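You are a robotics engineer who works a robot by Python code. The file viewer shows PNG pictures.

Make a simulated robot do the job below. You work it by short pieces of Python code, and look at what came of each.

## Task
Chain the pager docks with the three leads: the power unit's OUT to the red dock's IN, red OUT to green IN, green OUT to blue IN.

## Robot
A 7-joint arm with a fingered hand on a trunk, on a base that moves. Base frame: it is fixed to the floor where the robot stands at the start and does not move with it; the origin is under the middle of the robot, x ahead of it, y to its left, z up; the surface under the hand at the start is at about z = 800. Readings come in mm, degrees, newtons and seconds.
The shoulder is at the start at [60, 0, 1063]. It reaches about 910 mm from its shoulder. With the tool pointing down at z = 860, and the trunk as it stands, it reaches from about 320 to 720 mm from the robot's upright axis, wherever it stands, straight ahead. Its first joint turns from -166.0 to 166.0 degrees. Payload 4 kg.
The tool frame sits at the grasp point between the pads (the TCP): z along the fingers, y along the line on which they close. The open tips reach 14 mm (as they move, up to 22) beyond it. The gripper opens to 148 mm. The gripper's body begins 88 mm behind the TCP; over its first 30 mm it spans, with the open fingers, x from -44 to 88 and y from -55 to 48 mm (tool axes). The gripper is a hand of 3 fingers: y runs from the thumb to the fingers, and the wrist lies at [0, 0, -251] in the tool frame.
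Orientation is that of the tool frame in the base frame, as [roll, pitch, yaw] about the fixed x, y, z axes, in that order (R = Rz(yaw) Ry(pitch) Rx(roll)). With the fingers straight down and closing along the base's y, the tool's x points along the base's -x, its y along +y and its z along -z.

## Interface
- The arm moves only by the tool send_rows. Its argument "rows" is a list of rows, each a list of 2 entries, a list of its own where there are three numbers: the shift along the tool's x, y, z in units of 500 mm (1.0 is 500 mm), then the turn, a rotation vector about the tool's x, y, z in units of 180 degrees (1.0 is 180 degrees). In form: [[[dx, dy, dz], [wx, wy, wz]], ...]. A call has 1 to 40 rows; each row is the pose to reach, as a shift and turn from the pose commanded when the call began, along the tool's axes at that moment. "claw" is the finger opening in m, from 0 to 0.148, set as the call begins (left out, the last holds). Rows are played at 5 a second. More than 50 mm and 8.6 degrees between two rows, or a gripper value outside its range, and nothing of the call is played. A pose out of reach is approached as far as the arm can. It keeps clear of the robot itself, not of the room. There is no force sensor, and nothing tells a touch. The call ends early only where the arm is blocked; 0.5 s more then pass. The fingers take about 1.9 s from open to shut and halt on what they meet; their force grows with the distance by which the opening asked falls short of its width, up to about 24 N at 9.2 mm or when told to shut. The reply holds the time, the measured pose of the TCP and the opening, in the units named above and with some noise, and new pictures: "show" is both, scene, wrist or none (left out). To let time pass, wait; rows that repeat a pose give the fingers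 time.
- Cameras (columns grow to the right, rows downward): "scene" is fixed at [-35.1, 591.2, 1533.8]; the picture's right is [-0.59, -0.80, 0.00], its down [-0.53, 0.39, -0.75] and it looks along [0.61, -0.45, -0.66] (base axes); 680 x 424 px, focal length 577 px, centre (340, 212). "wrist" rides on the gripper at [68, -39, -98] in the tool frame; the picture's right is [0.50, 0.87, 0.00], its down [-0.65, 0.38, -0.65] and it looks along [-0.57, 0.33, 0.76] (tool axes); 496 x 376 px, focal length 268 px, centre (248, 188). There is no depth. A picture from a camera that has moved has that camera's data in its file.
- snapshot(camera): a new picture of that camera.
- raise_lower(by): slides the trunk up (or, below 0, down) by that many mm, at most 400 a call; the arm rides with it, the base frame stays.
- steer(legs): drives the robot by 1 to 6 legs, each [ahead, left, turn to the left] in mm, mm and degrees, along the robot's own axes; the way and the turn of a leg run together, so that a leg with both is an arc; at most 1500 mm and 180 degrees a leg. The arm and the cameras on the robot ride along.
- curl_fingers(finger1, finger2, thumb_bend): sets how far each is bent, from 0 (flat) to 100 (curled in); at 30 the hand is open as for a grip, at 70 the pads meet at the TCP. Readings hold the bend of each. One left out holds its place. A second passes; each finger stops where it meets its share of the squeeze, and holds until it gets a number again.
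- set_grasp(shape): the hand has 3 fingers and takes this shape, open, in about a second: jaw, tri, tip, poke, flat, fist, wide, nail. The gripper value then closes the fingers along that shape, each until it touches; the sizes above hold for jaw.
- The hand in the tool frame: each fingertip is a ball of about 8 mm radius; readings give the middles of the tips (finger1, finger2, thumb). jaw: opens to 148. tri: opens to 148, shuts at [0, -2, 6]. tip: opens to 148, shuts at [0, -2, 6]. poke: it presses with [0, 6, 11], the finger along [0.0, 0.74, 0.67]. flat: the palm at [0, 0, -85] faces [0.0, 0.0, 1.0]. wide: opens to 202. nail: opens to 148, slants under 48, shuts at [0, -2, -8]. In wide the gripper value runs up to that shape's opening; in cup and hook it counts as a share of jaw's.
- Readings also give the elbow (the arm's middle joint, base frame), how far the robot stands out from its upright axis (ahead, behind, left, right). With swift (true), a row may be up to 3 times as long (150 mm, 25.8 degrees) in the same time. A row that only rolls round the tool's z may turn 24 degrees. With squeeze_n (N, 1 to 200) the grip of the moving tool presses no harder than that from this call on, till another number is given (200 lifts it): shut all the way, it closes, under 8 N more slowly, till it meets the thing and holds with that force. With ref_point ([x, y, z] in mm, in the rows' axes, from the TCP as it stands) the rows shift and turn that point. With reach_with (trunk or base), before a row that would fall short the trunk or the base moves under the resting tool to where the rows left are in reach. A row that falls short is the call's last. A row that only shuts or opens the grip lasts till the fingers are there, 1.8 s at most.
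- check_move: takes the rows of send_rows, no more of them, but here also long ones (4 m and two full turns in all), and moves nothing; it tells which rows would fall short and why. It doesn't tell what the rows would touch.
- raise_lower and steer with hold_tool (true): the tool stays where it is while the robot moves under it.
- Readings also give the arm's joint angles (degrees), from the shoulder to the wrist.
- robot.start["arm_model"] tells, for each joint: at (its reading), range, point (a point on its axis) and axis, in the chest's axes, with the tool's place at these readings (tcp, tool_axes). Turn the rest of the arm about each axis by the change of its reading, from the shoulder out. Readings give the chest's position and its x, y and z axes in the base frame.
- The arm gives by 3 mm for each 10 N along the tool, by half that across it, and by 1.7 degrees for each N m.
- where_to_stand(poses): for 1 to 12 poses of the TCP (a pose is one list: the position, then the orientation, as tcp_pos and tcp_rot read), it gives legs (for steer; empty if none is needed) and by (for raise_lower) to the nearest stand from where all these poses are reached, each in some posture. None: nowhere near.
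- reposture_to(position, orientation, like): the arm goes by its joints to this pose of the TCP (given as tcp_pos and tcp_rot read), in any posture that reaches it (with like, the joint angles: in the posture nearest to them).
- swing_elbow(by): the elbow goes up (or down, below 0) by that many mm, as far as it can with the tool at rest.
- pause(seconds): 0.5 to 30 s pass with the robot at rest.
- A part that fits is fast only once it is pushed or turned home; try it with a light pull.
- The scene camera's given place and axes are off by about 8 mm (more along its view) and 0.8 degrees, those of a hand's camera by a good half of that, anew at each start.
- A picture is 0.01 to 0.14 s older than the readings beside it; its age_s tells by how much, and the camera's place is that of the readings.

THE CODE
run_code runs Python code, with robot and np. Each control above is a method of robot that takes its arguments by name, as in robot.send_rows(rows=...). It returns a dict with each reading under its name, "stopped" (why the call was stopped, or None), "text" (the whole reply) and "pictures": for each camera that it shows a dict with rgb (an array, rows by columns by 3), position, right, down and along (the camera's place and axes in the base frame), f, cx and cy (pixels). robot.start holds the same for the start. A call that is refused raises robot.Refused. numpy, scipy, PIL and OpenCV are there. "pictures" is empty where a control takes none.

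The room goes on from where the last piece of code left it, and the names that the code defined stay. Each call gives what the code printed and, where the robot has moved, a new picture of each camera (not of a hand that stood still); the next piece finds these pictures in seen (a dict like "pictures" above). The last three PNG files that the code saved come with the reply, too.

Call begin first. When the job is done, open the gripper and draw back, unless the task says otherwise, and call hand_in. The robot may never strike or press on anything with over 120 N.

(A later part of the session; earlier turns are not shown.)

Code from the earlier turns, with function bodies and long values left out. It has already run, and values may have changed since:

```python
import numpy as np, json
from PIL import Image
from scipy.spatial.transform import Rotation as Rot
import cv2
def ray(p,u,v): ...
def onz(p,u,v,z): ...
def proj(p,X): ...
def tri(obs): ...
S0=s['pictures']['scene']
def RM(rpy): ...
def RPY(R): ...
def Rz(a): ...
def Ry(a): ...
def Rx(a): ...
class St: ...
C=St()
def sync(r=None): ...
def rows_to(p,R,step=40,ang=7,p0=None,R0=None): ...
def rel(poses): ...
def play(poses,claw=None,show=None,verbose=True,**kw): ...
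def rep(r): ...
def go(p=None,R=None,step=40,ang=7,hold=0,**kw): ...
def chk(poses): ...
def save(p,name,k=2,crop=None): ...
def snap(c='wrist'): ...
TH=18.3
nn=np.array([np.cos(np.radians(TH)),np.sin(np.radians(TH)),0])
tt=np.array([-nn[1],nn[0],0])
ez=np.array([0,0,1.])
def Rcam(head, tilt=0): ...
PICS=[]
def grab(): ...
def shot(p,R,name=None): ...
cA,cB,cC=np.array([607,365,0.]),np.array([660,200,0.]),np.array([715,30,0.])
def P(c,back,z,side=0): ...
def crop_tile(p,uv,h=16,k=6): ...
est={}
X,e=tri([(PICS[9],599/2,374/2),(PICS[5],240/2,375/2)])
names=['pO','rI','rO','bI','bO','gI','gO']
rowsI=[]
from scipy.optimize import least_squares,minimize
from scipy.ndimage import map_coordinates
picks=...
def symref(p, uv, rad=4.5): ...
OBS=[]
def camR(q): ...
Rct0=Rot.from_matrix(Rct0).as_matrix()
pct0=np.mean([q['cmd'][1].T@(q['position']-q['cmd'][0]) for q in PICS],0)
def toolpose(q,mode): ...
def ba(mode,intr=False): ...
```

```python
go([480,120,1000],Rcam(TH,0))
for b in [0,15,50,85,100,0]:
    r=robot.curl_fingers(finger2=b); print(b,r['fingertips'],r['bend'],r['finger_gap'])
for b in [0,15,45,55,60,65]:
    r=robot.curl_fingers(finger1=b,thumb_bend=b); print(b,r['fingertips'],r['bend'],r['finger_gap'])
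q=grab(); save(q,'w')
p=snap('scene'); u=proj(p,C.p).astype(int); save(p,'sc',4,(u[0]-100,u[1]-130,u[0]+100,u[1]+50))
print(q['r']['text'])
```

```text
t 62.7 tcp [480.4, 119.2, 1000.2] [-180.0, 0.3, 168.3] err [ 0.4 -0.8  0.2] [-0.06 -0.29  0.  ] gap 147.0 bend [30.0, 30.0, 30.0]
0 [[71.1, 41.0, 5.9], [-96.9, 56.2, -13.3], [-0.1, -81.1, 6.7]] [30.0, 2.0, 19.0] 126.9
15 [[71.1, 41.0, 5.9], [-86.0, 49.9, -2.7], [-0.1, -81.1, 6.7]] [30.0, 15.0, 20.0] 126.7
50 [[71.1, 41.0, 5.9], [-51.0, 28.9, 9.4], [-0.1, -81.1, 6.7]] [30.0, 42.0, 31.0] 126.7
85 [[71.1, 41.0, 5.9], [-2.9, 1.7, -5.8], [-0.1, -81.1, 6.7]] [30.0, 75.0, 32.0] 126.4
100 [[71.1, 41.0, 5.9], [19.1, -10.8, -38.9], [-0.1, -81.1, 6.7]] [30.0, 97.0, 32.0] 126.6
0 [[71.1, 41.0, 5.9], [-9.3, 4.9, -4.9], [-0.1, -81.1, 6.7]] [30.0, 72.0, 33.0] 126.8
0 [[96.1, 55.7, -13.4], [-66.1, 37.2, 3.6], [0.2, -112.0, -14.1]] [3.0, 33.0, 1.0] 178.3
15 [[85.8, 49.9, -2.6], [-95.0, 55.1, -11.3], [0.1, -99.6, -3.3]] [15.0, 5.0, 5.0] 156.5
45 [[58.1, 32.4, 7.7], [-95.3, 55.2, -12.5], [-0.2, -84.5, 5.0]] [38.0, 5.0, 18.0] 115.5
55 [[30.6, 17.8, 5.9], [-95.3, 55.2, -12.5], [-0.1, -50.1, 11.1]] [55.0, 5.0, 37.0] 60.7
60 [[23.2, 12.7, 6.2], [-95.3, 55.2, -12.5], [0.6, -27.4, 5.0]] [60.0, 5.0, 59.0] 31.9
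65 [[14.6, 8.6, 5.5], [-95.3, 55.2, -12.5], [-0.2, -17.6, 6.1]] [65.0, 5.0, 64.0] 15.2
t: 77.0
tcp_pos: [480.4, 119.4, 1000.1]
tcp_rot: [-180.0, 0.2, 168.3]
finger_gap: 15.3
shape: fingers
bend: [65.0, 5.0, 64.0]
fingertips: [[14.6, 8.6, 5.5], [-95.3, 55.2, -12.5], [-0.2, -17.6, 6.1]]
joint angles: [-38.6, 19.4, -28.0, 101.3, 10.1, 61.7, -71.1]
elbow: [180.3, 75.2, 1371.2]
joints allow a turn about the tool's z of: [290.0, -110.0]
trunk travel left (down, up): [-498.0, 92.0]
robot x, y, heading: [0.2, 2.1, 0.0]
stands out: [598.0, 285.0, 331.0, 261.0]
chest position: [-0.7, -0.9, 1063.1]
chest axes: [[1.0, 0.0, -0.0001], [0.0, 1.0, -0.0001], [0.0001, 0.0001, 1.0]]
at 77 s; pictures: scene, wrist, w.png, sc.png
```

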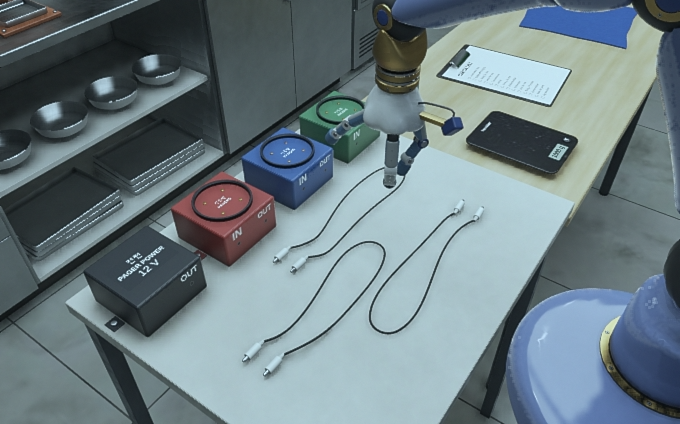

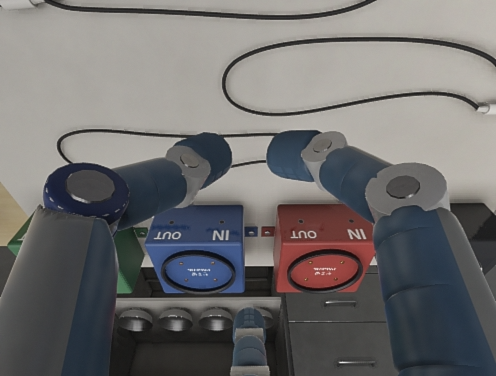

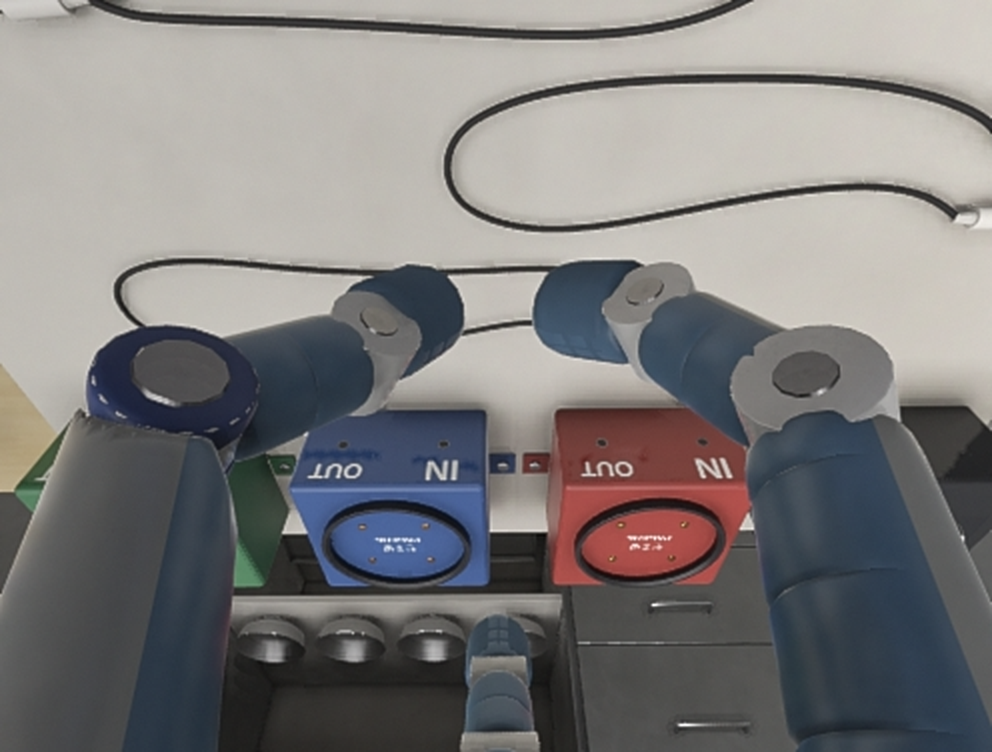

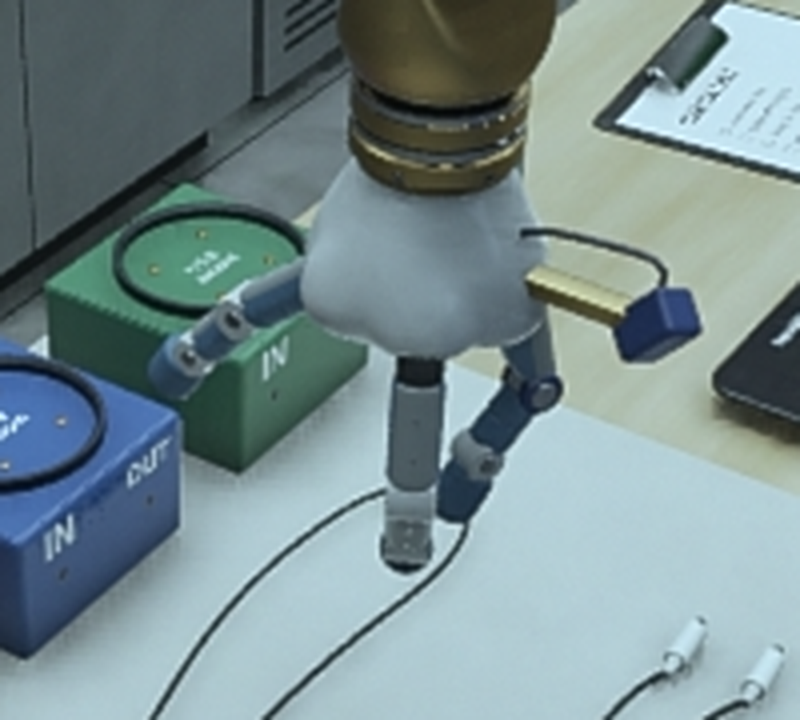

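```python
r=robot.curl_fingers(finger1=30,thumb_bend=30); robot.pause(seconds=1)
cC1=np.array([565,250,810.])
def look(target,head,tilt,dist,name=None):
    R=Rcam(head,tilt); a=R@Rct0[:,2]
    p=np.array(target)-a*dist-R@pct0
    print('tcp',p)
    return shot(p,R,name)
n0=len(PICS)
look(cC1,TH,-30,210,'a')
look(cC1,TH+90,-30,210,'b')
look(cC1,TH+90,10,220,'c')
```

```text
tcp [547.14 243.48 892.57]
t 81.0 tcp [544.2, 240.5, 896.5] [-164.4, -24.7, 165.1] err [-2.94 -2.98  3.93] [ 0.19 -1.04  0.28] gap 127.2 bend [30.0, 6.0, 17.0]
   cam in tool [ 68.8  -38.76 -97.35]  in cmd [ 73.99 -43.7  -97.42]
tcp [571.52 232.14 892.57]
t 84.6 tcp [569.2, 229.8, 896.9] [-163.3, -25.1, -105.7] err [-2.32 -2.34  4.33] [ 0.39 -0.67 -0.05] gap 127.2 bend [30.0, 0.0, 15.0]
   cam in tool [ 68.89 -38.82 -97.16]  in cmd [ 74.41 -36.7  -99.92]
tcp [589.22 178.61 867.35]
t 86.8 tcp [588.3, 174.5, 872.7] [176.2, 9.0, -101.9] err [-0.92 -4.11  5.35] [ 0.09 -1.27 -0.01] gap 127.2 bend [30.0, 0.0, 15.0]
   cam in tool [ 67.17 -36.2  -96.78]  in cmd [  70.97  -33.83 -103.02]
at 87 s; pictures: scene, wrist, a.png, b.png, c.png
```

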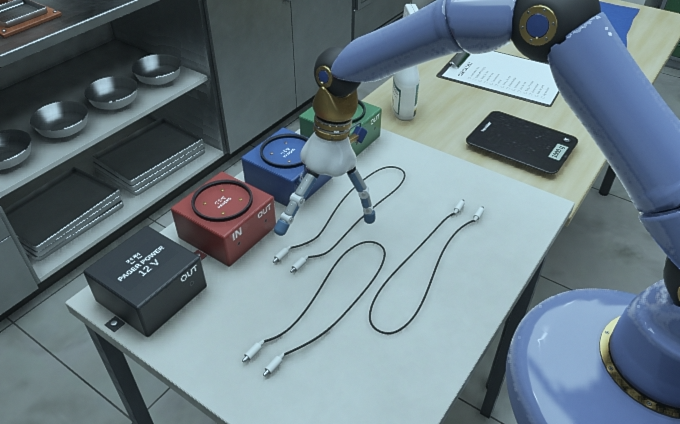

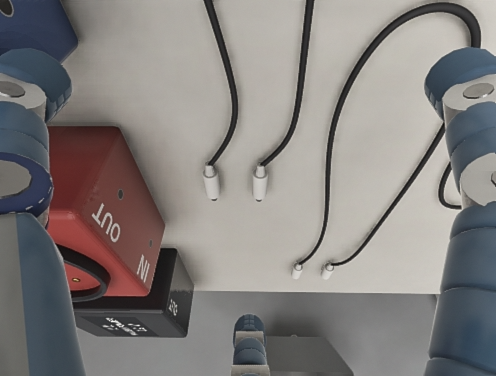

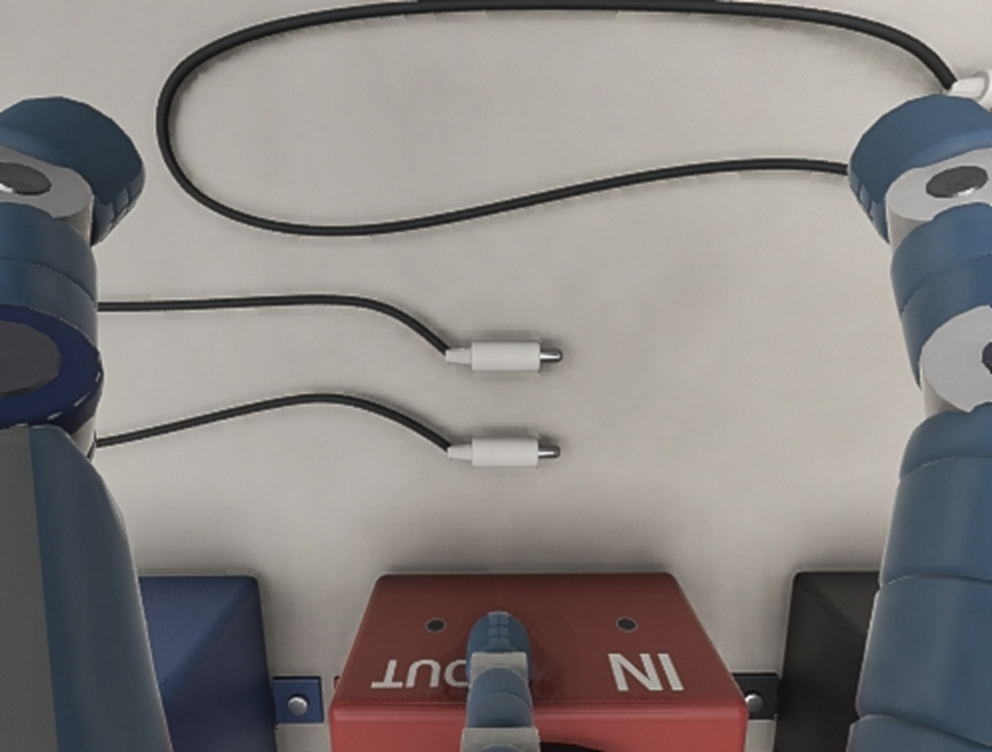

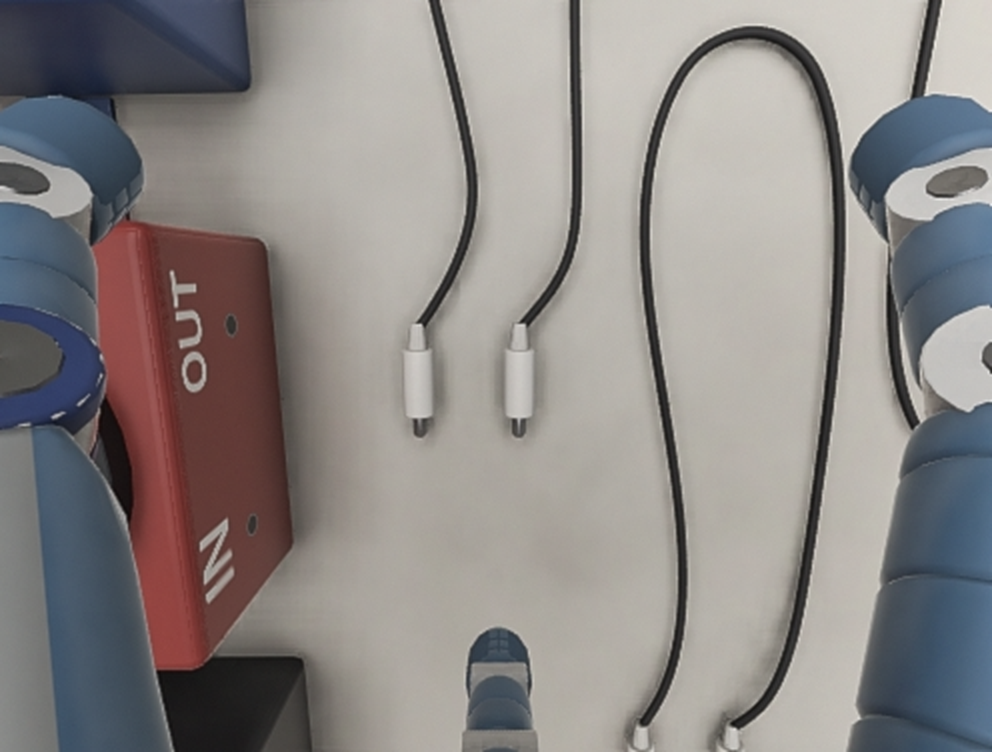

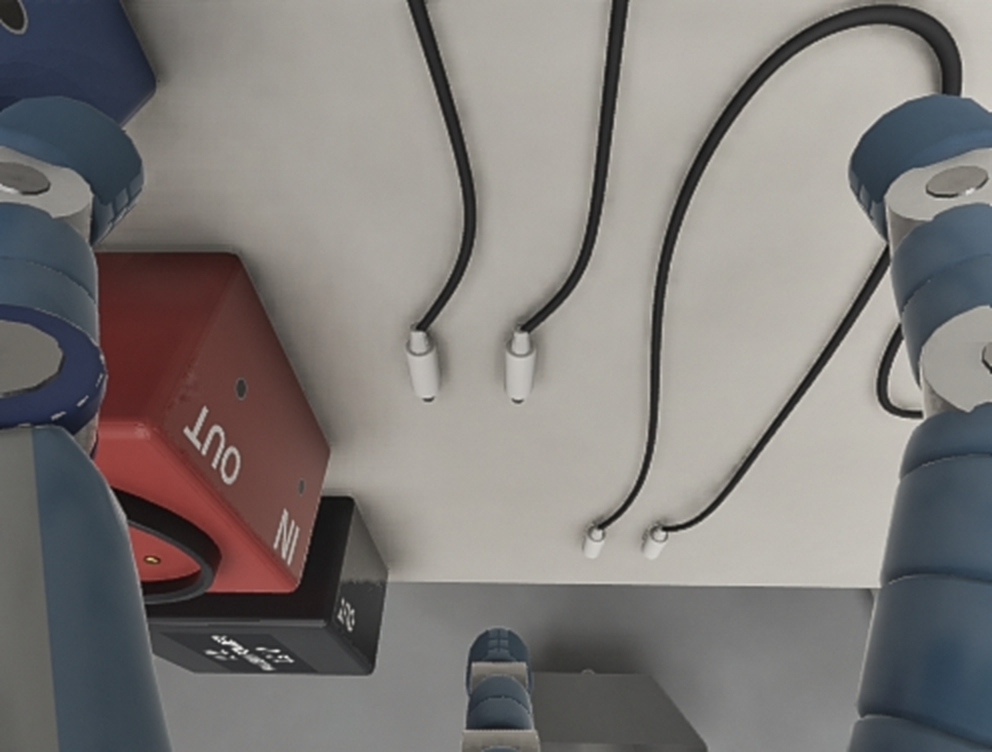

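```python
go(C.p+[-30,0,90],hold=2)
go([480,120,1000],Rcam(TH,0),hold=3)
r=robot.pause(seconds=1); rep(r); go(hold=2)
r=robot.curl_fingers(finger1=30,thumb_bend=30); rep(r); go(hold=2)
r=robot.pause(seconds=1); rep(r); go(hold=2)
r=robot.pause(seconds=1); rep(r); go(hold=2)
```

```text
t 87.9 tcp [554.3, 174.8, 960.0] [175.9, 9.3, -102.1] err [-4.92 -3.81  2.65] [ 0.44 -1.04 -0.17] gap 127.2 bend [30.0, 0.0, 15.0]
t 91.2 tcp [477.1, 114.6, 1001.9] [179.5, 0.8, 168.3] err [-2.9 -5.4  1.9] [ 0.33 -0.88  0.  ] gap 127.2 bend [30.0, 0.0, 15.0]
t 92.2 tcp [477.2, 114.6, 1001.8] [179.4, 0.8, 168.4] err [-2.8 -5.4  1.8] [ 0.43 -0.9   0.1 ] gap 127.2 bend [30.0, 0.0, 15.0]
t 92.9 tcp [477.2, 114.6, 1001.8] [179.4, 0.8, 168.4] err [-2.8 -5.4  1.8] [ 0.43 -0.9   0.1 ] gap 127.2 bend [30.0, 0.0, 15.0]
t 93.8 tcp [477.2, 114.6, 1001.8] [179.4, 0.8, 168.4] err [-2.8 -5.4  1.8] [ 0.43 -0.9   0.1 ] gap 127.0 bend [30.0, 0.0, 14.0]
t 94.5 tcp [477.2, 114.6, 1001.8] [179.4, 0.8, 168.4] err [-2.8 -5.4  1.8] [ 0.43 -0.9   0.1 ] gap 127.0 bend [30.0, 0.0, 14.0]
t 95.5 tcp [477.2, 114.6, 1001.8] [179.4, 0.8, 168.4] err [-2.8 -5.4  1.8] [ 0.43 -0.9   0.1 ] gap 127.0 bend [30.0, 0.0, 14.0]
t 96.2 tcp [477.2, 114.6, 1001.8] [179.4, 0.8, 168.4] err [-2.8 -5.4  1.8] [ 0.43 -0.9   0.1 ] gap 127.0 bend [30.0, 0.0, 14.0]
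t 97.2 tcp [477.2, 114.6, 1001.8] [179.4, 0.8, 168.4] err [-2.8 -5.4  1.8] [ 0.43 -0.9   0.1 ] gap 127.0 bend [30.0, 0.0, 14.0]
t 97.9 tcp [477.2, 114.6, 1001.8] [179.4, 0.8, 168.4] err [-2.8 -5.4  1.8] [ 0.43 -0.9   0.1 ] gap 127.0 bend [30.0, 0.0, 14.0]
at 98 s; pictures: scene, wrist
```

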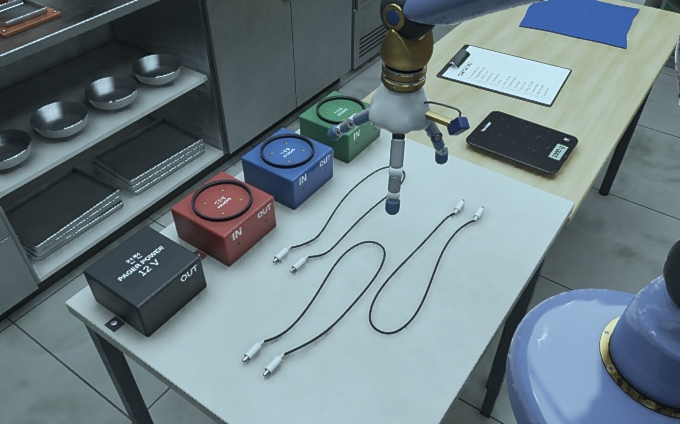

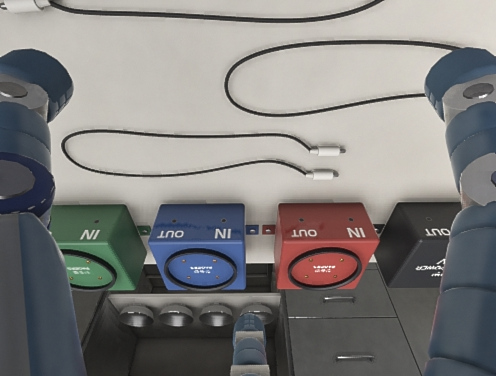

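```python
sync(C.last)
p=seen['scene']
a=np.hstack([S0['rgb'][160:280,150:290],p['rgb'][160:280,150:290],np.clip(np.abs(S0['rgb'][160:280,150:290].astype(int)-p['rgb'][160:280,150:290])*3,0,255).astype(np.uint8)])
Image.fromarray(a).resize((1260,360),Image.LANCZOS).save('d.png')
for i,d in {10:dict(rO=(435,625),rI=(626,624)),11:dict(rO=(231,325),rI=(252,524)),12:dict(rO=(241,388),rI=(301,487))}.items():
    for k,uv in d.items():
        uv0=np.array(uv)/2+.25; uv=symref(PICS[i],uv0); print(i,k,uv0,uv); OBS.append((i,k,uv))
_tp=toolpose
def toolpose(q,mode):
    if mode=='avg':
        p1,R1=_tp(q,'tcp');p2,R2=_tp(q,'cam');return (p1+p2)/2,Rot.from_matrix([R1,R2]).mean().as_matrix()
    return _tp(q,mode)
for m in['tcp','cam','avg']:
    r=ba(m); print(r.x[8:].reshape(-1,3))
tl=[crop_tile(PICS[10],(252,202),40,6),crop_tile(PICS[11],(235,190),40,6),crop_tile(PICS[12],(235,185),40,6)]
Image.fromarray(np.hstack(tl)).save('t.png')
```

```text
10 rO [217.75 312.75] [218.01 312.79]
10 rI [313.25 312.25] [313.28 312.12]
11 rO [115.75 162.75] [115.63 162.58]
11 rI [126.25 262.25] [126.18 262.24]
12 rO [120.75 194.25] [120.6  194.18]
12 rI [150.75 243.75] [150.73 243.43]
tcp False rms 0.39924414968918265 [-0.12 -0.07  0.12] [-4.26  2.43  8.69 -0.   -0.  ]
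[[594.78 423.68 836.78]
 [630.32 320.01 836.65]
 [653.24 253.8  836.55]
 [687.35 149.44 837.5 ]
 [709.48  83.38 837.87]
 [744.36 -19.92 838.24]
 [767.2  -86.01 838.27]]
cam False rms 0.5104448946286313 [-0.54 -0.11  0.21] [-1.99  1.09  8.4  -0.    0.  ]
[[593.96 424.24 838.1 ]
 [630.04 319.84 838.29]
 [652.34 253.37 838.45]
 [686.87 148.69 839.28]
 [708.79  82.53 839.56]
 [743.7  -21.01 839.99]
 [766.18 -87.35 840.07]]
avg False rms 0.30682633243063845 [-0.32 -0.09  0.17] [-3.14  1.77  8.55 -0.   -0.  ]
[[594.36 423.96 837.45]
 [630.18 319.92 837.47]
 [652.79 253.58 837.5 ]
 [687.11 149.06 838.38]
 [709.14  82.96 838.71]
 [744.04 -20.46 839.11]
 [766.7  -86.68 839.16]]
at 98 s; pictures: d.png, t.png
```

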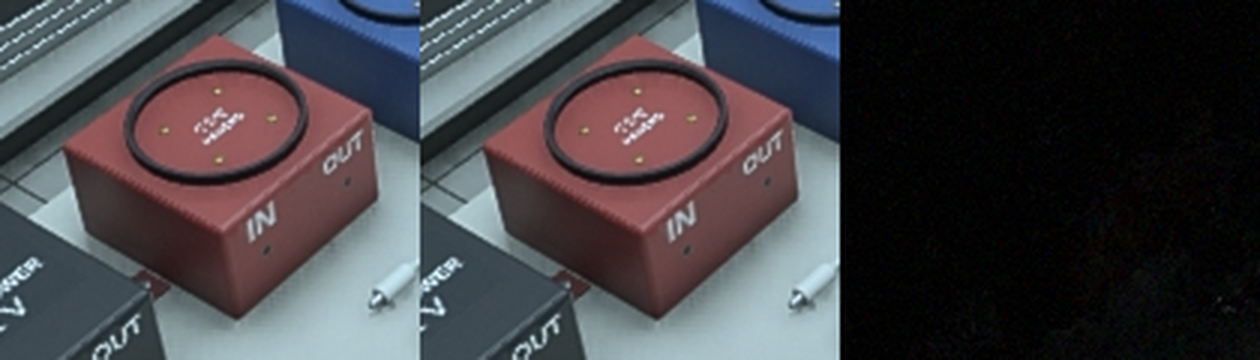

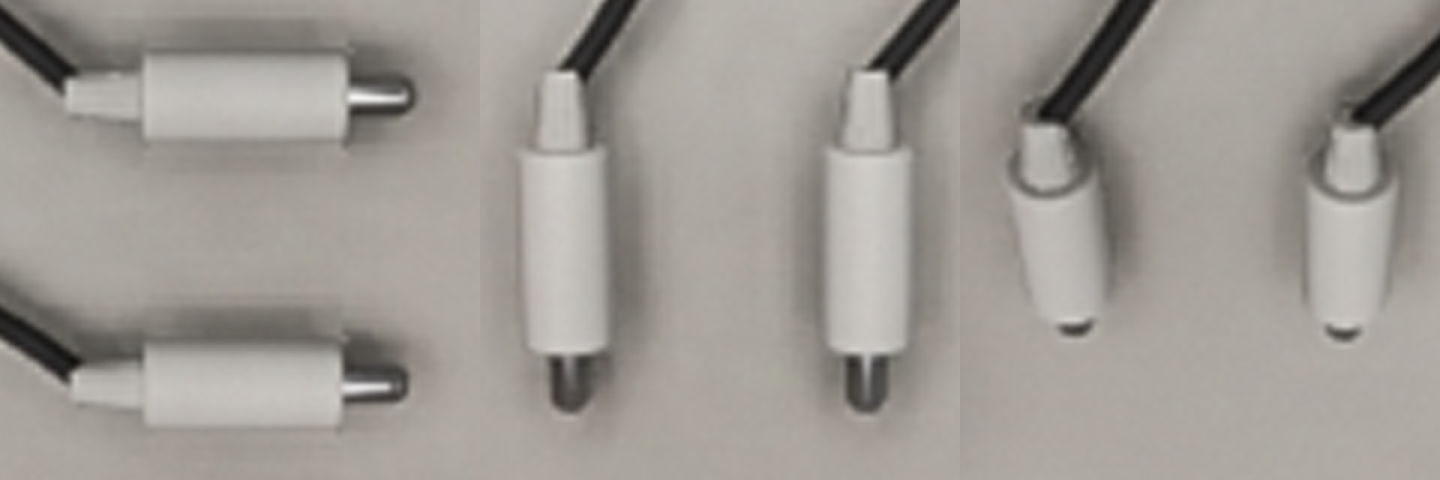

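```python
rb=ba('avg'); Rct=Rct0@Rot.from_rotvec(rb.x[:3]).as_matrix(); pct=pct0+rb.x[3:6]
SOCK={k:rb.x[8+3*i:11+3*i].copy() for i,k in enumerate(names)}
def cam_from(p,R,q=None):
    Rc=R@Rct
    return dict(position=p+R@pct,right=Rc[:,0],down=Rc[:,1],along=Rc[:,2],f=268.1,cx=248.,cy=188.,rgb=None if q is None else q['rgb'],tp=p,tR=R)
def cal(q): return cam_from(*toolpose(q,'avg'),q)
CP=[cal(q) for q in PICS]
def tuv(c,x,y,h=40,k=6): return np.array(c)+(np.array([x,y])-(h*k+(k-1)/2))/k+.5
f={'C1tip':[(10,tuv((252,202),408,384)),(11,tuv((235,190),570-480,413))],'C2tip':[(10,tuv((252,202),415,94)),(11,tuv((235,190),866-480,414))],
'C1end':[(10,tuv((252,202),72,386)),(11,tuv((235,190),561-480,68)),(12,tuv((235,185),1046-960,112))],'C2end':[(10,tuv((252,202),67,97)),(11,tuv((235,190),869-480,66)),(12,tuv((235,185),1355-960,112))]}
F={}
for k,o in f.items():
    F[k],e=tri([(CP[i],*uv) for i,uv in o]); print(k,F[k],e)
z=np.mean([v[2] for v in F.values()])
for x,y in [(415,94),(348,96),(145,98),(67,97),(250,53),(250,141),(380,76),(380,114)]:
    X=onz(CP[10],*tuv((252,202),x,y),z); print((x,y),X@nn,X@tt)
A=np.array([SOCK[k] for k in names]); co=np.polyfit(A[:,1],A[:,0],1); print('row heading',np.degrees(np.arctan(-co[0])))
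TH=float(np.degrees(np.arctan(-co[0]))); nn=np.array([np.cos(np.radians(TH)),np.sin(np.radians(TH)),0]); tt=np.array([-nn[1],nn[0],0])
for k in names: print(k,SOCK[k]@nn,SOCK[k]@tt,SOCK[k][2])
NF=np.mean(A@nn)
def onplane(p,u,v,n,d):
    o,r=ray(p,u,v); return o+r*(d-o@n)/(r@n)
def D(X): return np.array([X@nn-NF,X@tt,X[2]])
def W(a,b,c): return nn*(a+NF)+tt*b+ez*c
for i,uv in [(5,(537,314)),(5,(778,312)),(5,(528,446)),(5,(810,446)),(5,(201,317)),(5,(441,314)),(5,(170,446)),(5,(444,447)),(1,(552,310)),(1,(795,309)),(1,(556,441)),(1,(828,441)),(9,(207,319)),(9,(443,317)),(9,(176,446))]:
    print(i,uv,D(onplane(CP[i],uv[0]/2,uv[1]/2,nn,NF)))
print({k:D(v) for k,v in F.items()})
```

```text
avg False rms 0.30682633243063845 [-0.32 -0.09  0.17] [-3.14  1.77  8.55 -0.   -0.  ]
C1tip [584.7  281.14 808.32] [array([-0., -0.]), array([-0.,  0.])]
C2tip [547.64 268.75 808.78] [array([0., 0.]), array([ 0., -0.])]
C1end [599.   238.39 806.31] [array([-0.4, -1.1]), array([-0.1,  0.4]), array([-1. ,  0.3])]
C2end [561.9  226.03 805.63] [array([-0.6, -1.1]), array([-0.4,  0.4]), array([-0.7,  0.2])]
(415, 94) 604.5711548989517 83.3719079261862
(348, 96) 604.8382907420757 74.78796877496958
(145, 98) 605.1197164100354 48.74372385057819
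(67, 97) 604.9975016592958 38.73208185770077
(250, 53) 599.2817774626279 62.19175728733907
(250, 141) 610.7424028322149 62.24673748789329
(380, 76) 602.2386484296774 78.83468878359518
(380, 114) 607.1835275269353 78.94252060522427
row heading 18.579160603602965
pO 698.4634642009743 212.49105044051208 837.4499770058476
rI 699.2684479107293 102.46516979451167 837.4696240267239
rO 699.5608430934566 32.3808406683171 837.5010465304819
bI 698.7944413055665 -77.62777230274364 838.3843856765249
bO 698.6141990502005 -147.30836327539103 838.710614704021
gI 698.7437532718016 -256.45421560320375 839.1052764015108
gO 699.1303281539487 -326.4452853325091 839.1594661443596
5 (537, 314) [  0.     2.3  803.73]
5 (778, 312) [  0.   129.5  803.29]
5 (528, 446) [  0.    -4.45 875.7 ]
5 (810, 446) [  0.   128.89 876.36]
5 (201, 317) [   0.   -175.16  804.47]
5 (441, 314) [  0.   -48.41 803.42]
5 (170, 446) [   0.   -174.56  874.87]
5 (444, 447) [  0.   -44.27 876.  ]
1 (552, 310) [ -0.   182.95 802.71]
1 (795, 309) [ -0.   309.52 803.1 ]
1 (556, 441) [ -0.   181.58 873.8 ]
1 (828, 441) [ -0.   308.56 874.52]
9 (207, 319) [   0.   -353.31  805.08]
9 (443, 317) [   0.   -227.7   804.75]
9 (176, 446) [   0.   -353.08  874.9 ]
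{'C1tip': array([-55.14,  80.19, 808.32]), 'C2tip': array([-94.21,  80.26, 808.78]), 'C1end': array([-55.21,  35.11, 806.31]), 'C2end': array([-94.31,  35.22, 805.63])}
at 98 s; pictures: none, as the robot has not moved
```

```python
CT=cam_from(np.zeros(3),np.eye(3))
def radial(a): return np.array([np.cos(np.radians(a)),np.sin(np.radians(a)),0])
fw=radial(150); lat=np.cross(np.array([0,0,-1.]),fw) # lat = left when looking forward
print('fw',fw,'left',lat,'cam in (fw,left,z)',pct@fw,pct@lat,pct[2])
for nm,ang,nrm,uvs in [('thumb',270,radial(0),[(376,321),(180,372)]),('f1',30,radial(-60),[(645,290),(806,374)])]:
    for uv in uvs:
        X=onplane(CT,uv[0]/2,uv[1]/2,nrm,9); print(nm,X@radial(ang),X[2])
for X in ([14.6, 8.6, 5.5], [-95.3, 55.2, -12.5], [-0.2, -17.6, 6.1]): print(proj(CT,X)*2, 2*8*268/((np.array(X)-pct)@CT['along']))
print('bottle',onz(S0,405,115,815),D(onz(S0,405,115,815)))
```

```text
fw [-0.87  0.5   0.  ] left [0.5  0.87 0.  ] cam in (fw,left,z) -75.93703874428967 0.6354195259616939 -88.36386623283869
thumb 28.62792256581849 -12.225797308906408
thumb 49.824993576654286 -38.007169336311236
f1 35.73862836452535 -8.136880212368325
f1 49.75354423030164 -38.599899066292465
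[562.67 325.27] 37.24492848228364
[496.2  645.35] 23.880682201847577
[422.73 322.89] 37.14020755852639
bottle [ 814.42 -225.52  815.  ] [   1.19 -473.26  815.  ]
at 98 s; pictures: none, as the robot has not moved
```

```python
BOX=[(181,310,877),(0,132,885),(-178,-46,885),(-356,-224,885)]
ZT=802.0
def spheres(ft=None):
    ft=np.array(C.last['fingertips'] if ft is None else ft); out=[]
    for tip,ang in zip(ft,(30,150,270)):
        e=radial(ang); r=tip@e; Z=np.array([0,0,1.]); base=37*e-88*Z
        if r<45:
            mid=(50+0.35*(r-17))*e-38*Z; dis=((r+19)*e-8*Z) if ang!=270 else ((r+12)*e-12*Z)
        else:
            v=tip-base; mid=base+v*.5+e*4; dis=base+v*.8+e*3
        for a,b,r0,r1 in[(base,mid,12,13),(mid,dis,13,11),(dis,tip,11,9)]:
            for s_ in np.linspace(0,1,5): out.append((a+(b-a)*s_,r0+(r1-r0)*s_,'f%d'%ang))
    out+=[(np.array([0,0,-122.]),52,'palm'),(np.array([0,0,-190.]),48,'wrist'),(np.array([0,0,-251.]),62,'wrist2'),(np.array([72,-42,-102.]),24,'cam')]
    return out
def clear(p,R,ft=None,sp=None):
    best=(1e9,'');bt=(1e9,'')
    for c,r,nm in (sp or spheres(ft)):
        X=D(p+R@c)
        for j,(b0,b1,zt) in enumerate(BOX):
            d=np.linalg.norm([max(0-X[0],X[0]-135,0),max(b0-X[1],X[1]-b1,0),max(X[2]-zt,0)])-r
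            if d<best[0]:best=(round(d,1),nm+'-box%d'%j)
        d=np.linalg.norm([max(np.hypot(X[0]-1,X[1]+473)-45,0),max(X[2]-1080,0)])-r
        if d<best[0]:best=(round(d,1),nm+'-bottle')
        if X[2]-r-ZT<bt[0]:bt=(round(X[2]-r-ZT,1),nm)
    return best,bt
def pclear(poses):
    sp=spheres(); cs=[clear(p,R,sp=sp) for p,R in poses]; return min(c[0] for c in cs),min(c[1] for c in cs)
def sgo(p=None,R=None,minb=4,mint=3,step=40,ang=7,hold=2,**kw):
    p=C.p if p is None else np.array(p,float); R=C.R if R is None else R
    b,t=pclear(rows_to(p,R,8,2)); 
    if b[0]<minb or t[0]<mint: raise Exception('clearance %s %s'%(b,t))
    if kw.get('verbose',True): print('clear',b,t)
    return go(p,R,step,ang,hold,**kw)
G=-7.8*fw+np.array([0,0,5.7])+1.0*lat
AL=25
def gpose(Gw,head,al=None):
    R=Rcam(head,AL if al is None else al); return np.array(Gw)-R@G,R
def hv(h): return np.array([np.cos(np.radians(h)),np.sin(np.radians(h)),0])
def fing(n=1,**k):
    for i in range(n): r=robot.curl_fingers(**k)
    C.last=r; print('fingers',r['bend'],r['fingertips'],r['finger_gap']); return r
fing(2,finger1=61,thumb_bend=61,finger2=0)
fing(1,finger1=61,thumb_bend=61)
tipC2=np.array([547.64,268.75,807.5]); hd=TH+90
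Gw=tipC2-hv(hd)*25
sgo(*gpose(Gw+[0,0,140],hd))
sgo(*gpose(Gw+[0,0,40],hd))
q=grab(); save(q,'w')
```

```text
fingers [61.0, 0.0, 61.0] [[20.7, 11.8, 6.1], [-98.3, 55.7, -14.2], [-0.5, -24.8, 6.2]] 28.4
fingers [61.0, 0.0, 61.0] [[20.7, 11.8, 6.1], [-98.3, 55.7, -14.2], [-0.5, -24.8, 6.2]] 28.3
clear (np.float64(84.4), 'f270-box1') (np.float64(134.3), 'f270')
t 104.4 tcp [554.9, 249.9, 956.8] [166.7, 21.6, -103.8] err [-0.17  0.11  0.84] [0.17 0.13 0.18] gap 28.3 bend [61.0, 0.0, 61.0]
clear (np.float64(34.5), 'f270-box1') (np.float64(34.3), 'f270')
t 105.4 tcp [554.6, 250.6, 857.5] [166.7, 21.6, -103.9] err [-0.47  0.81  1.54] [0.17 0.13 0.08] gap 28.3 bend [61.0, 0.0, 61.0]
at 106 s; pictures: scene, wrist, w.png
```

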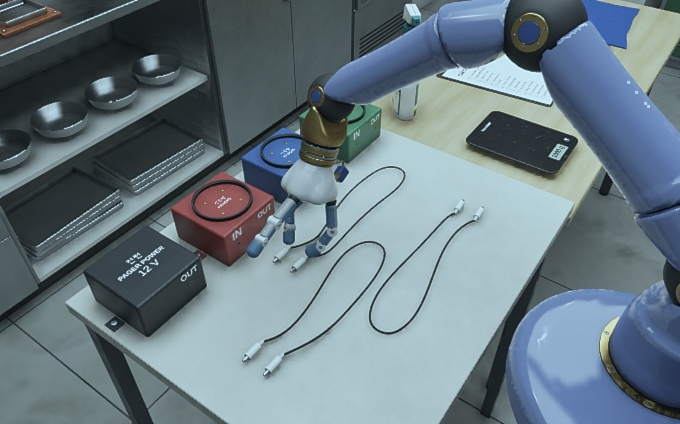

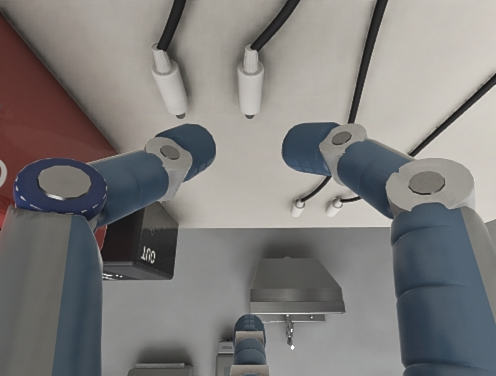

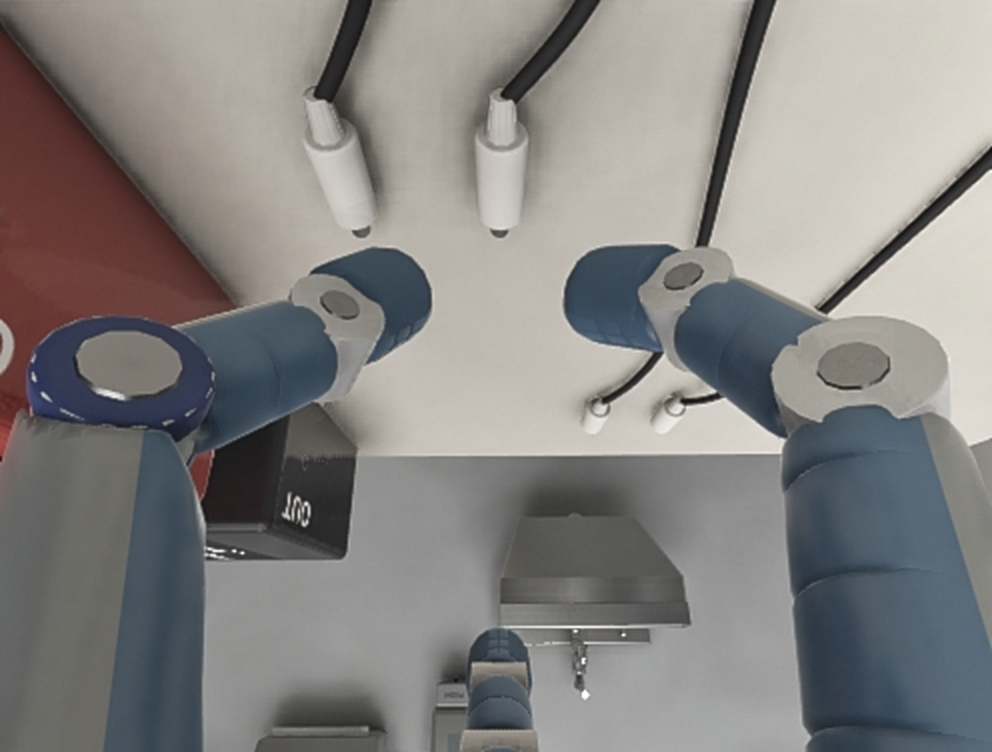

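```python
RB,RP,SF,SR=5.6,2.5,8.8,34.8
def projN(c,X):
    d=np.asarray(X,float)-c['position']; z=d@c['along']
    return np.stack([c['cx']+c['f']*(d@c['right'])/z,c['cy']+c['f']*(d@c['down'])/z],-1)
def hits(c,X,T,ax,s0,s1,r,eps=0.3):
    # does the segment camera->X pass through cylinder
    o=c['position']; out=np.zeros(len(X),bool)
    d=o-X; d/=np.linalg.norm(d,axis=1)[:,None]
    for l in np.arange(0.8,45,0.6):
        Y=X+d*l-T; s_=-(Y@ax); rr=np.linalg.norm(Y+np.outer(s_,ax),axis=1)
        out|=(s_>s0+0.05)&(s_<s1-0.05)&(rr<r-eps)
    return out
def contour(c,T,ax,vis=None):
    v=c['position']-(T-ax*22); e1=v-ax*(v@ax); dist=np.linalg.norm(e1); e1/=dist; e2=np.cross(ax,e1)
    Ps=[];Ts=[];L=[]
    for sg in(1,-1):
        ca=RB/dist; sa=np.sqrt(1-ca*ca)
        for s_ in np.linspace(SF+1.5,SR-1,12): Ps.append(T-ax*s_+RB*(ca*e1+sg*sa*e2));Ts.append(ax);L.append('side')
        for s_ in np.linspace(3,SF-1,4): Ps.append(T-ax*s_+RP*sg*e2);Ts.append(ax);L.append('pin')
    for s_,nm in((SF,'front'),(SR,'rear')):
        for a in np.radians(np.arange(0,360,12)):
            Ps.append(T-ax*s_+(RB-0.15)*(np.cos(a)*e1+np.sin(a)*e2));Ts.append(-np.sin(a)*e1+np.cos(a)*e2);L.append(nm)
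    vv=c['position']-T; vv/=np.linalg.norm(vv); u1=ax-vv*(ax@vv);u1/=np.linalg.norm(u1);u2=np.cross(vv,u1)
    for a in np.radians(np.arange(-75,76,15)):
        Ps.append(T-ax*RP+RP*(np.cos(a)*u1+np.sin(a)*u2));Ts.append(-np.sin(a)*u1+np.cos(a)*u2);L.append('tip')
    Ps=np.array(Ps);Ts=np.array(Ts);L=np.array(L)
    if vis is None:
        vis=~(hits(c,Ps,T,ax,SF,SR,RB,0.25)|hits(c,Ps,T,ax,SR,45,4.0)|(hits(c,Ps,T,ax,0,SF,RP+.5)&(L=='front')))
    return Ps[vis],Ts[vis],L[vis],vis
def axv(h,pit): return np.array([np.cos(np.radians(h))*np.cos(np.radians(pit)),np.sin(np.radians(h))*np.cos(np.radians(pit)),np.sin(np.radians(pit))])
def edges(c,T,ax,rng,mask=None):
    Ps,Ts,L,vis=contour(c,T,ax); uv=projN(c,Ps); t2=projN(c,Ps+Ts*.1)-uv; t2/=np.linalg.norm(t2,axis=1)[:,None]; n2=np.stack([-t2[:,1],t2[:,0]],1)
    g=c['rgb'].astype(float).mean(2); d=np.arange(-rng-1,rng+1.01,0.25)
    prof=np.mean([map_coordinates(g,[(uv[:,1:2]+n2[:,1:2]*d+t2[:,1:2]*o)-.5,(uv[:,0:1]+n2[:,0:1]*d+t2[:,0:1]*o)-.5],order=3,mode='nearest') for o in(-.7,0,.7)],0)
    gr=np.abs(prof[:,4:]-prof[:,:-4]); dd=d[2:-2]
    sc=gr*np.exp(-0.5*(dd/(rng*1.0))**2); j=sc.argmax(1); ii=np.arange(len(j)); jj=np.clip(j,1,len(dd)-2)
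    a,b,cc=gr[ii,jj-1],gr[ii,jj],gr[ii,jj+1]; off=np.clip(0.5*(a-cc)/np.minimum(a-2*b+cc,-1e-6),-1,1)
    w=np.clip(gr[ii,j]/12,0,1)*(j>0)*(j<len(dd)-1)
    tgt=uv+n2*(dd[jj]+off*.25)[:,None]
    col=c['rgb'].astype(float); 
    for sg in(-2.5,2.5):   # drop points next to the blue fingers
        y=np.clip((tgt[:,1]+n2[:,1]*sg).astype(int),0,col.shape[0]-1);x=np.clip((tgt[:,0]+n2[:,0]*sg).astype(int),0,col.shape[1]-1)
        px=col[y,x]; w=w*np.where((px[:,2]-px[:,0]>18)&(px[:,1]-px[:,0]>8)&(px[:,2]-px[:,1]<32)&(L=='side'),0.15,1)
    return tgt,n2,w,vis,L
def fitplug(cs,T,h,pit=0,sig=(5,5,5,10,10),rngs=(4,3,2,1.5,1.2),prior=None):
    x0=np.array([*T,h,pit],float); x=x0.copy(); xp=x0 if prior is None else np.array(prior,float)
    for rng in rngs:
        E=[edges(c,x[:3],axv(*x[3:]),rng) for c in cs]
        def f(y):
            out=[]
            for c,(tgt,n2,w,vis,L) in zip(cs,E):
                out.append(((projN(c,contour(c,y[:3],axv(*y[3:]),vis)[0])-tgt)*n2).sum(1)*w)
            return np.concatenate(out+[(y-xp)/np.array(sig)*1.0])
        r=least_squares(f,x,loss='soft_l1',f_scale=0.5); x=r.x
    res=r.fun[:-5]; L=np.concatenate([e[4] for e in E])
    return x,{k:round(float(np.sqrt(np.mean(res[L==k]**2))),2) for k in set(L)}
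def overlay(c,x,h=45,k=6,extra=(),cen=None):
    T=x[:3];ax=axv(*x[3:]); cen=np.round(projN(c,T-ax*18)) if cen is None else np.round(cen)
    im=np.ascontiguousarray(crop_tile(c,cen,h,k))
    def px(uv): return tuple(np.round(((uv-.5-cen)*k+h*k+(k-1)/2)).astype(int).tolist())
    for uv in projN(c,contour(c,T,ax)[0]): cv2.circle(im,px(uv),1,(255,0,0),-1)
    for X in extra: cv2.drawMarker(im,px(projN(c,X)),(0,255,0),cv2.MARKER_CROSS,12,1)
    return im
c1=cal(q)
x,e=fitplug([c1],tipC2,hd,0,sig=(5,5,.5,10,.5));print(x,e)
fing(1,finger1=63,thumb_bend=63)
Gw=x[:3]-hv(x[3])*25; Gw[2]=807.5
sgo(*gpose(Gw+[0,0,14],x[3]))
q2=grab(); c2=cal(q2); save(q2,'w')
x2,e=fitplug([c2],x[:3],x[3],0,sig=(5,5,.5,10,.5));print(x2,e)
print(fitplug([c2],x2[:3],x2[3],0)); print(fitplug([c1],x[:3],x[3],0))
print(fitplug([c1,c2,CP[10],CP[11]],x[:3],x[3],0))
Image.fromarray(np.hstack([overlay(c1,x),overlay(c2,x2)])).save('o.png')
```

```text
[548.39 266.46 807.77 107.98   0.12] {np.str_('rear'): 0.34, np.str_('front'): 0.39, np.str_('side'): 0.46, np.str_('tip'): 0.12, np.str_('pin'): 1.1}
fingers [63.0, 0.0, 63.0] [[18.2, 11.4, 5.2], [-98.3, 55.7, -14.2], [0.3, -21.0, 5.9]] 22.1
clear (np.float64(35.9), 'f270-box1') (np.float64(9.1), 'f270')
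t 107.3 tcp [554.7, 247.9, 830.7] [166.8, 21.5, -104.4] err [-0.92  0.48  0.74] [0.05 0.06 0.15] gap 22.1 bend [63.0, 0.0, 63.0]
[548.16 263.54 809.09 108.07  -0.3 ] {np.str_('rear'): 0.5, np.str_('tip'): 0.91, np.str_('side'): 0.52, np.str_('front'): 0.32}
(array([548.87, 261.32, 809.96, 108.15,  -1.65]), {np.str_('rear'): 0.65, np.str_('tip'): 0.76, np.str_('side'): 0.29, np.str_('front'): 0.4})
(array([548.62, 265.78, 808.39, 108.01,  -0.03]), {np.str_('rear'): 0.32, np.str_('front'): 0.38, np.str_('side'): 0.44, np.str_('tip'): 0.15, np.str_('pin'): 1.11})
(array([547.51, 268.9 , 805.95, 107.58,   1.13]), {np.str_('rear'): 0.59, np.str_('front'): 0.46, np.str_('side'): 0.69, np.str_('tip'): 0.55, np.str_('pin'): 0.77})
at 108 s; pictures: scene, wrist, w.png, o.png
```

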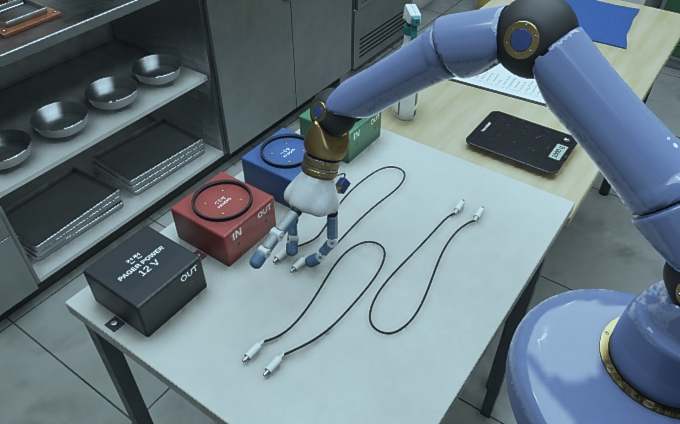

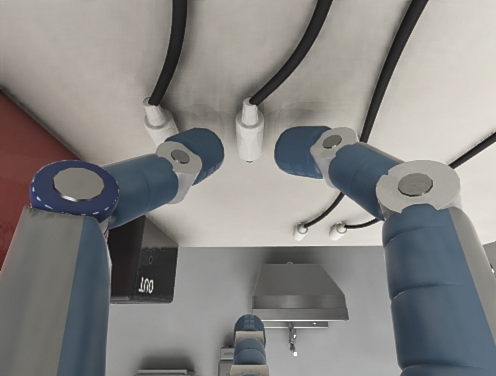

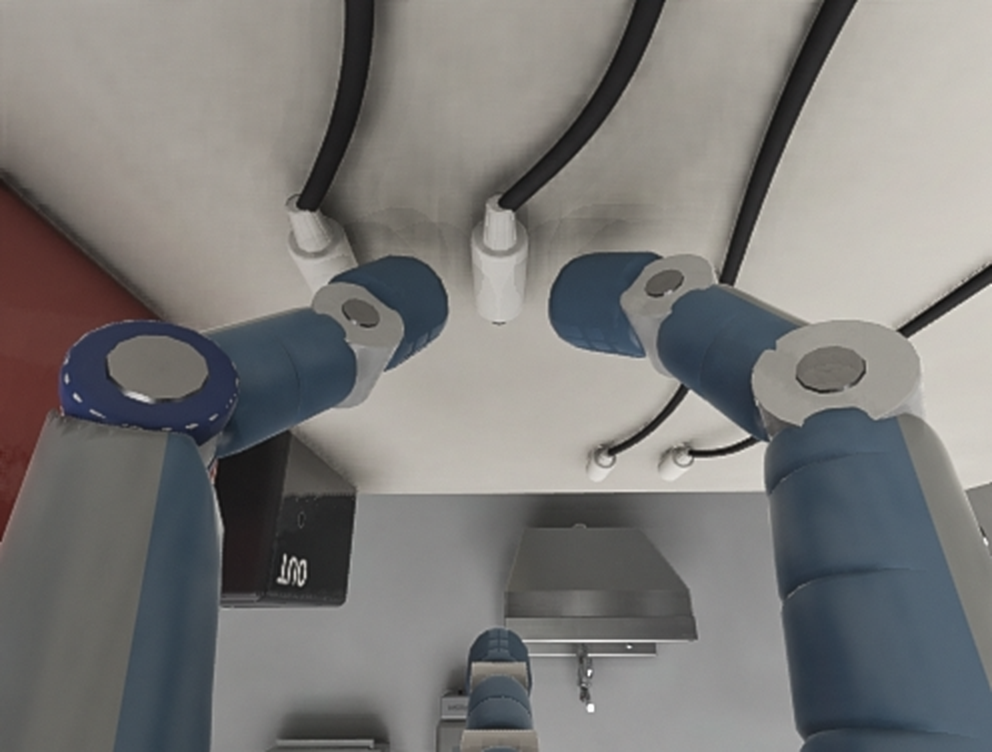

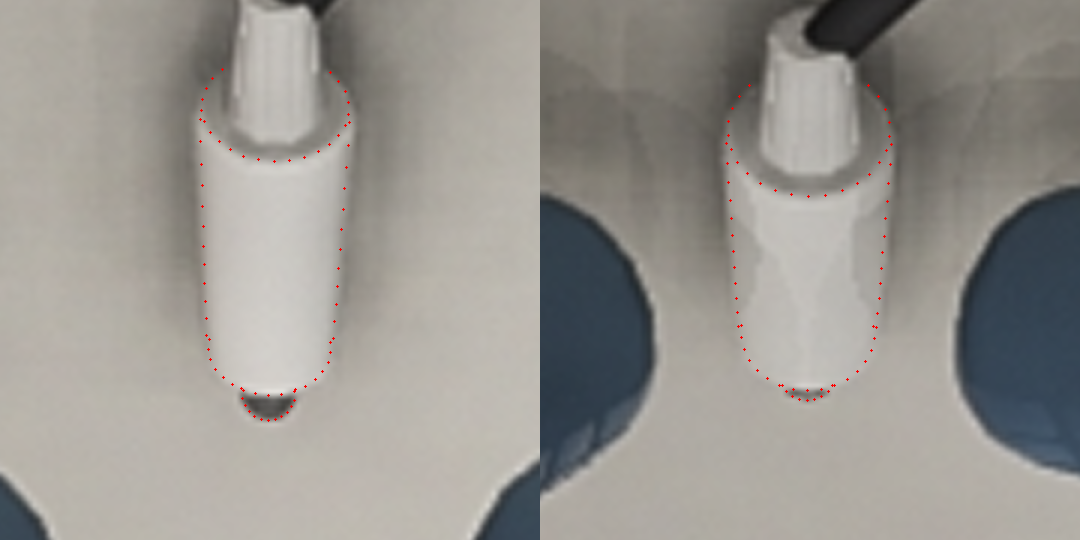

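```python
hd=108.1
Gw=np.array([548.0,266.5,807.5])-hv(hd)*25
for dz in [8,5,4,3,2,1,0,-1]:
    r=sgo(*gpose(Gw+[0,0,dz],hd),mint=-8,verbose=False,hold=1)
    print(dz,np.array(r['tcp_pos'])-C.p,r['tcp_rot'],r['fingertips'][0],r['fingertips'][2],r['joint angles'])
q3=grab(); c3=cal(q3); save(q3,'w')
x3,e=fitplug([c3],x2[:3],x2[3],0,sig=(5,5,5,10,.5));print(x3,e)
Image.fromarray(overlay(c3,x3)).save('o.png')
```

```text
8 [-0.07  1.12  1.44] [166.7, 21.6, -104.4] [18.2, 11.4, 5.2] [0.3, -21.0, 5.9] [-3.3, 53.1, 19.4, 81.1, 12.7, 49.5, -161.1]
5 [0.83 0.72 0.54] [166.7, 21.6, -104.4] [18.2, 11.4, 5.2] [0.3, -21.0, 5.9] [-3.3, 53.4, 19.4, 81.1, 12.7, 49.2, -161.2]
4 [0.53 1.72 0.54] [166.7, 21.6, -104.4] [18.2, 11.4, 5.2] [0.3, -21.0, 5.9] [-3.3, 53.6, 19.4, 81.1, 12.7, 49.0, -161.3]
3 [-0.07  0.42  1.74] [166.8, 21.6, -104.4] [18.2, 11.4, 5.2] [0.3, -21.0, 5.9] [-3.2, 53.6, 19.5, 81.3, 12.7, 48.8, -161.4]
2 [1.63 0.32 2.14] [166.9, 21.6, -104.4] [18.2, 11.4, 5.2] [-0.6, -19.9, 6.0] [-3.2, 53.6, 19.5, 81.2, 12.6, 48.8, -161.4]
1 [-0.77  0.02  2.14] [167.0, 21.5, -104.3] [18.0, 9.7, 5.4] [0.6, -21.4, 4.6] [-3.2, 53.5, 19.5, 81.5, 12.6, 48.5, -161.5]
0 [-1.37 -0.08  1.94] [167.1, 21.5, -104.3] [17.1, 9.9, 5.3] [0.6, -21.4, 4.6] [-3.2, 53.5, 19.5, 81.6, 12.6, 48.2, -161.5]
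-1 [ 0.43 -0.58  5.94] [167.3, 21.5, -104.2] [17.4, 10.9, 7.1] [-0.1, -16.8, 8.4] [-3.2, 53.5, 19.5, 81.4, 12.6, 48.3, -161.4]
[548.75 262.4  809.75 107.77  -0.44] {np.str_('rear'): 0.66, np.str_('tip'): 0.57, np.str_('side'): 0.47, np.str_('front'): 0.34}
at 113 s; pictures: scene, wrist, w.png, o.png
```

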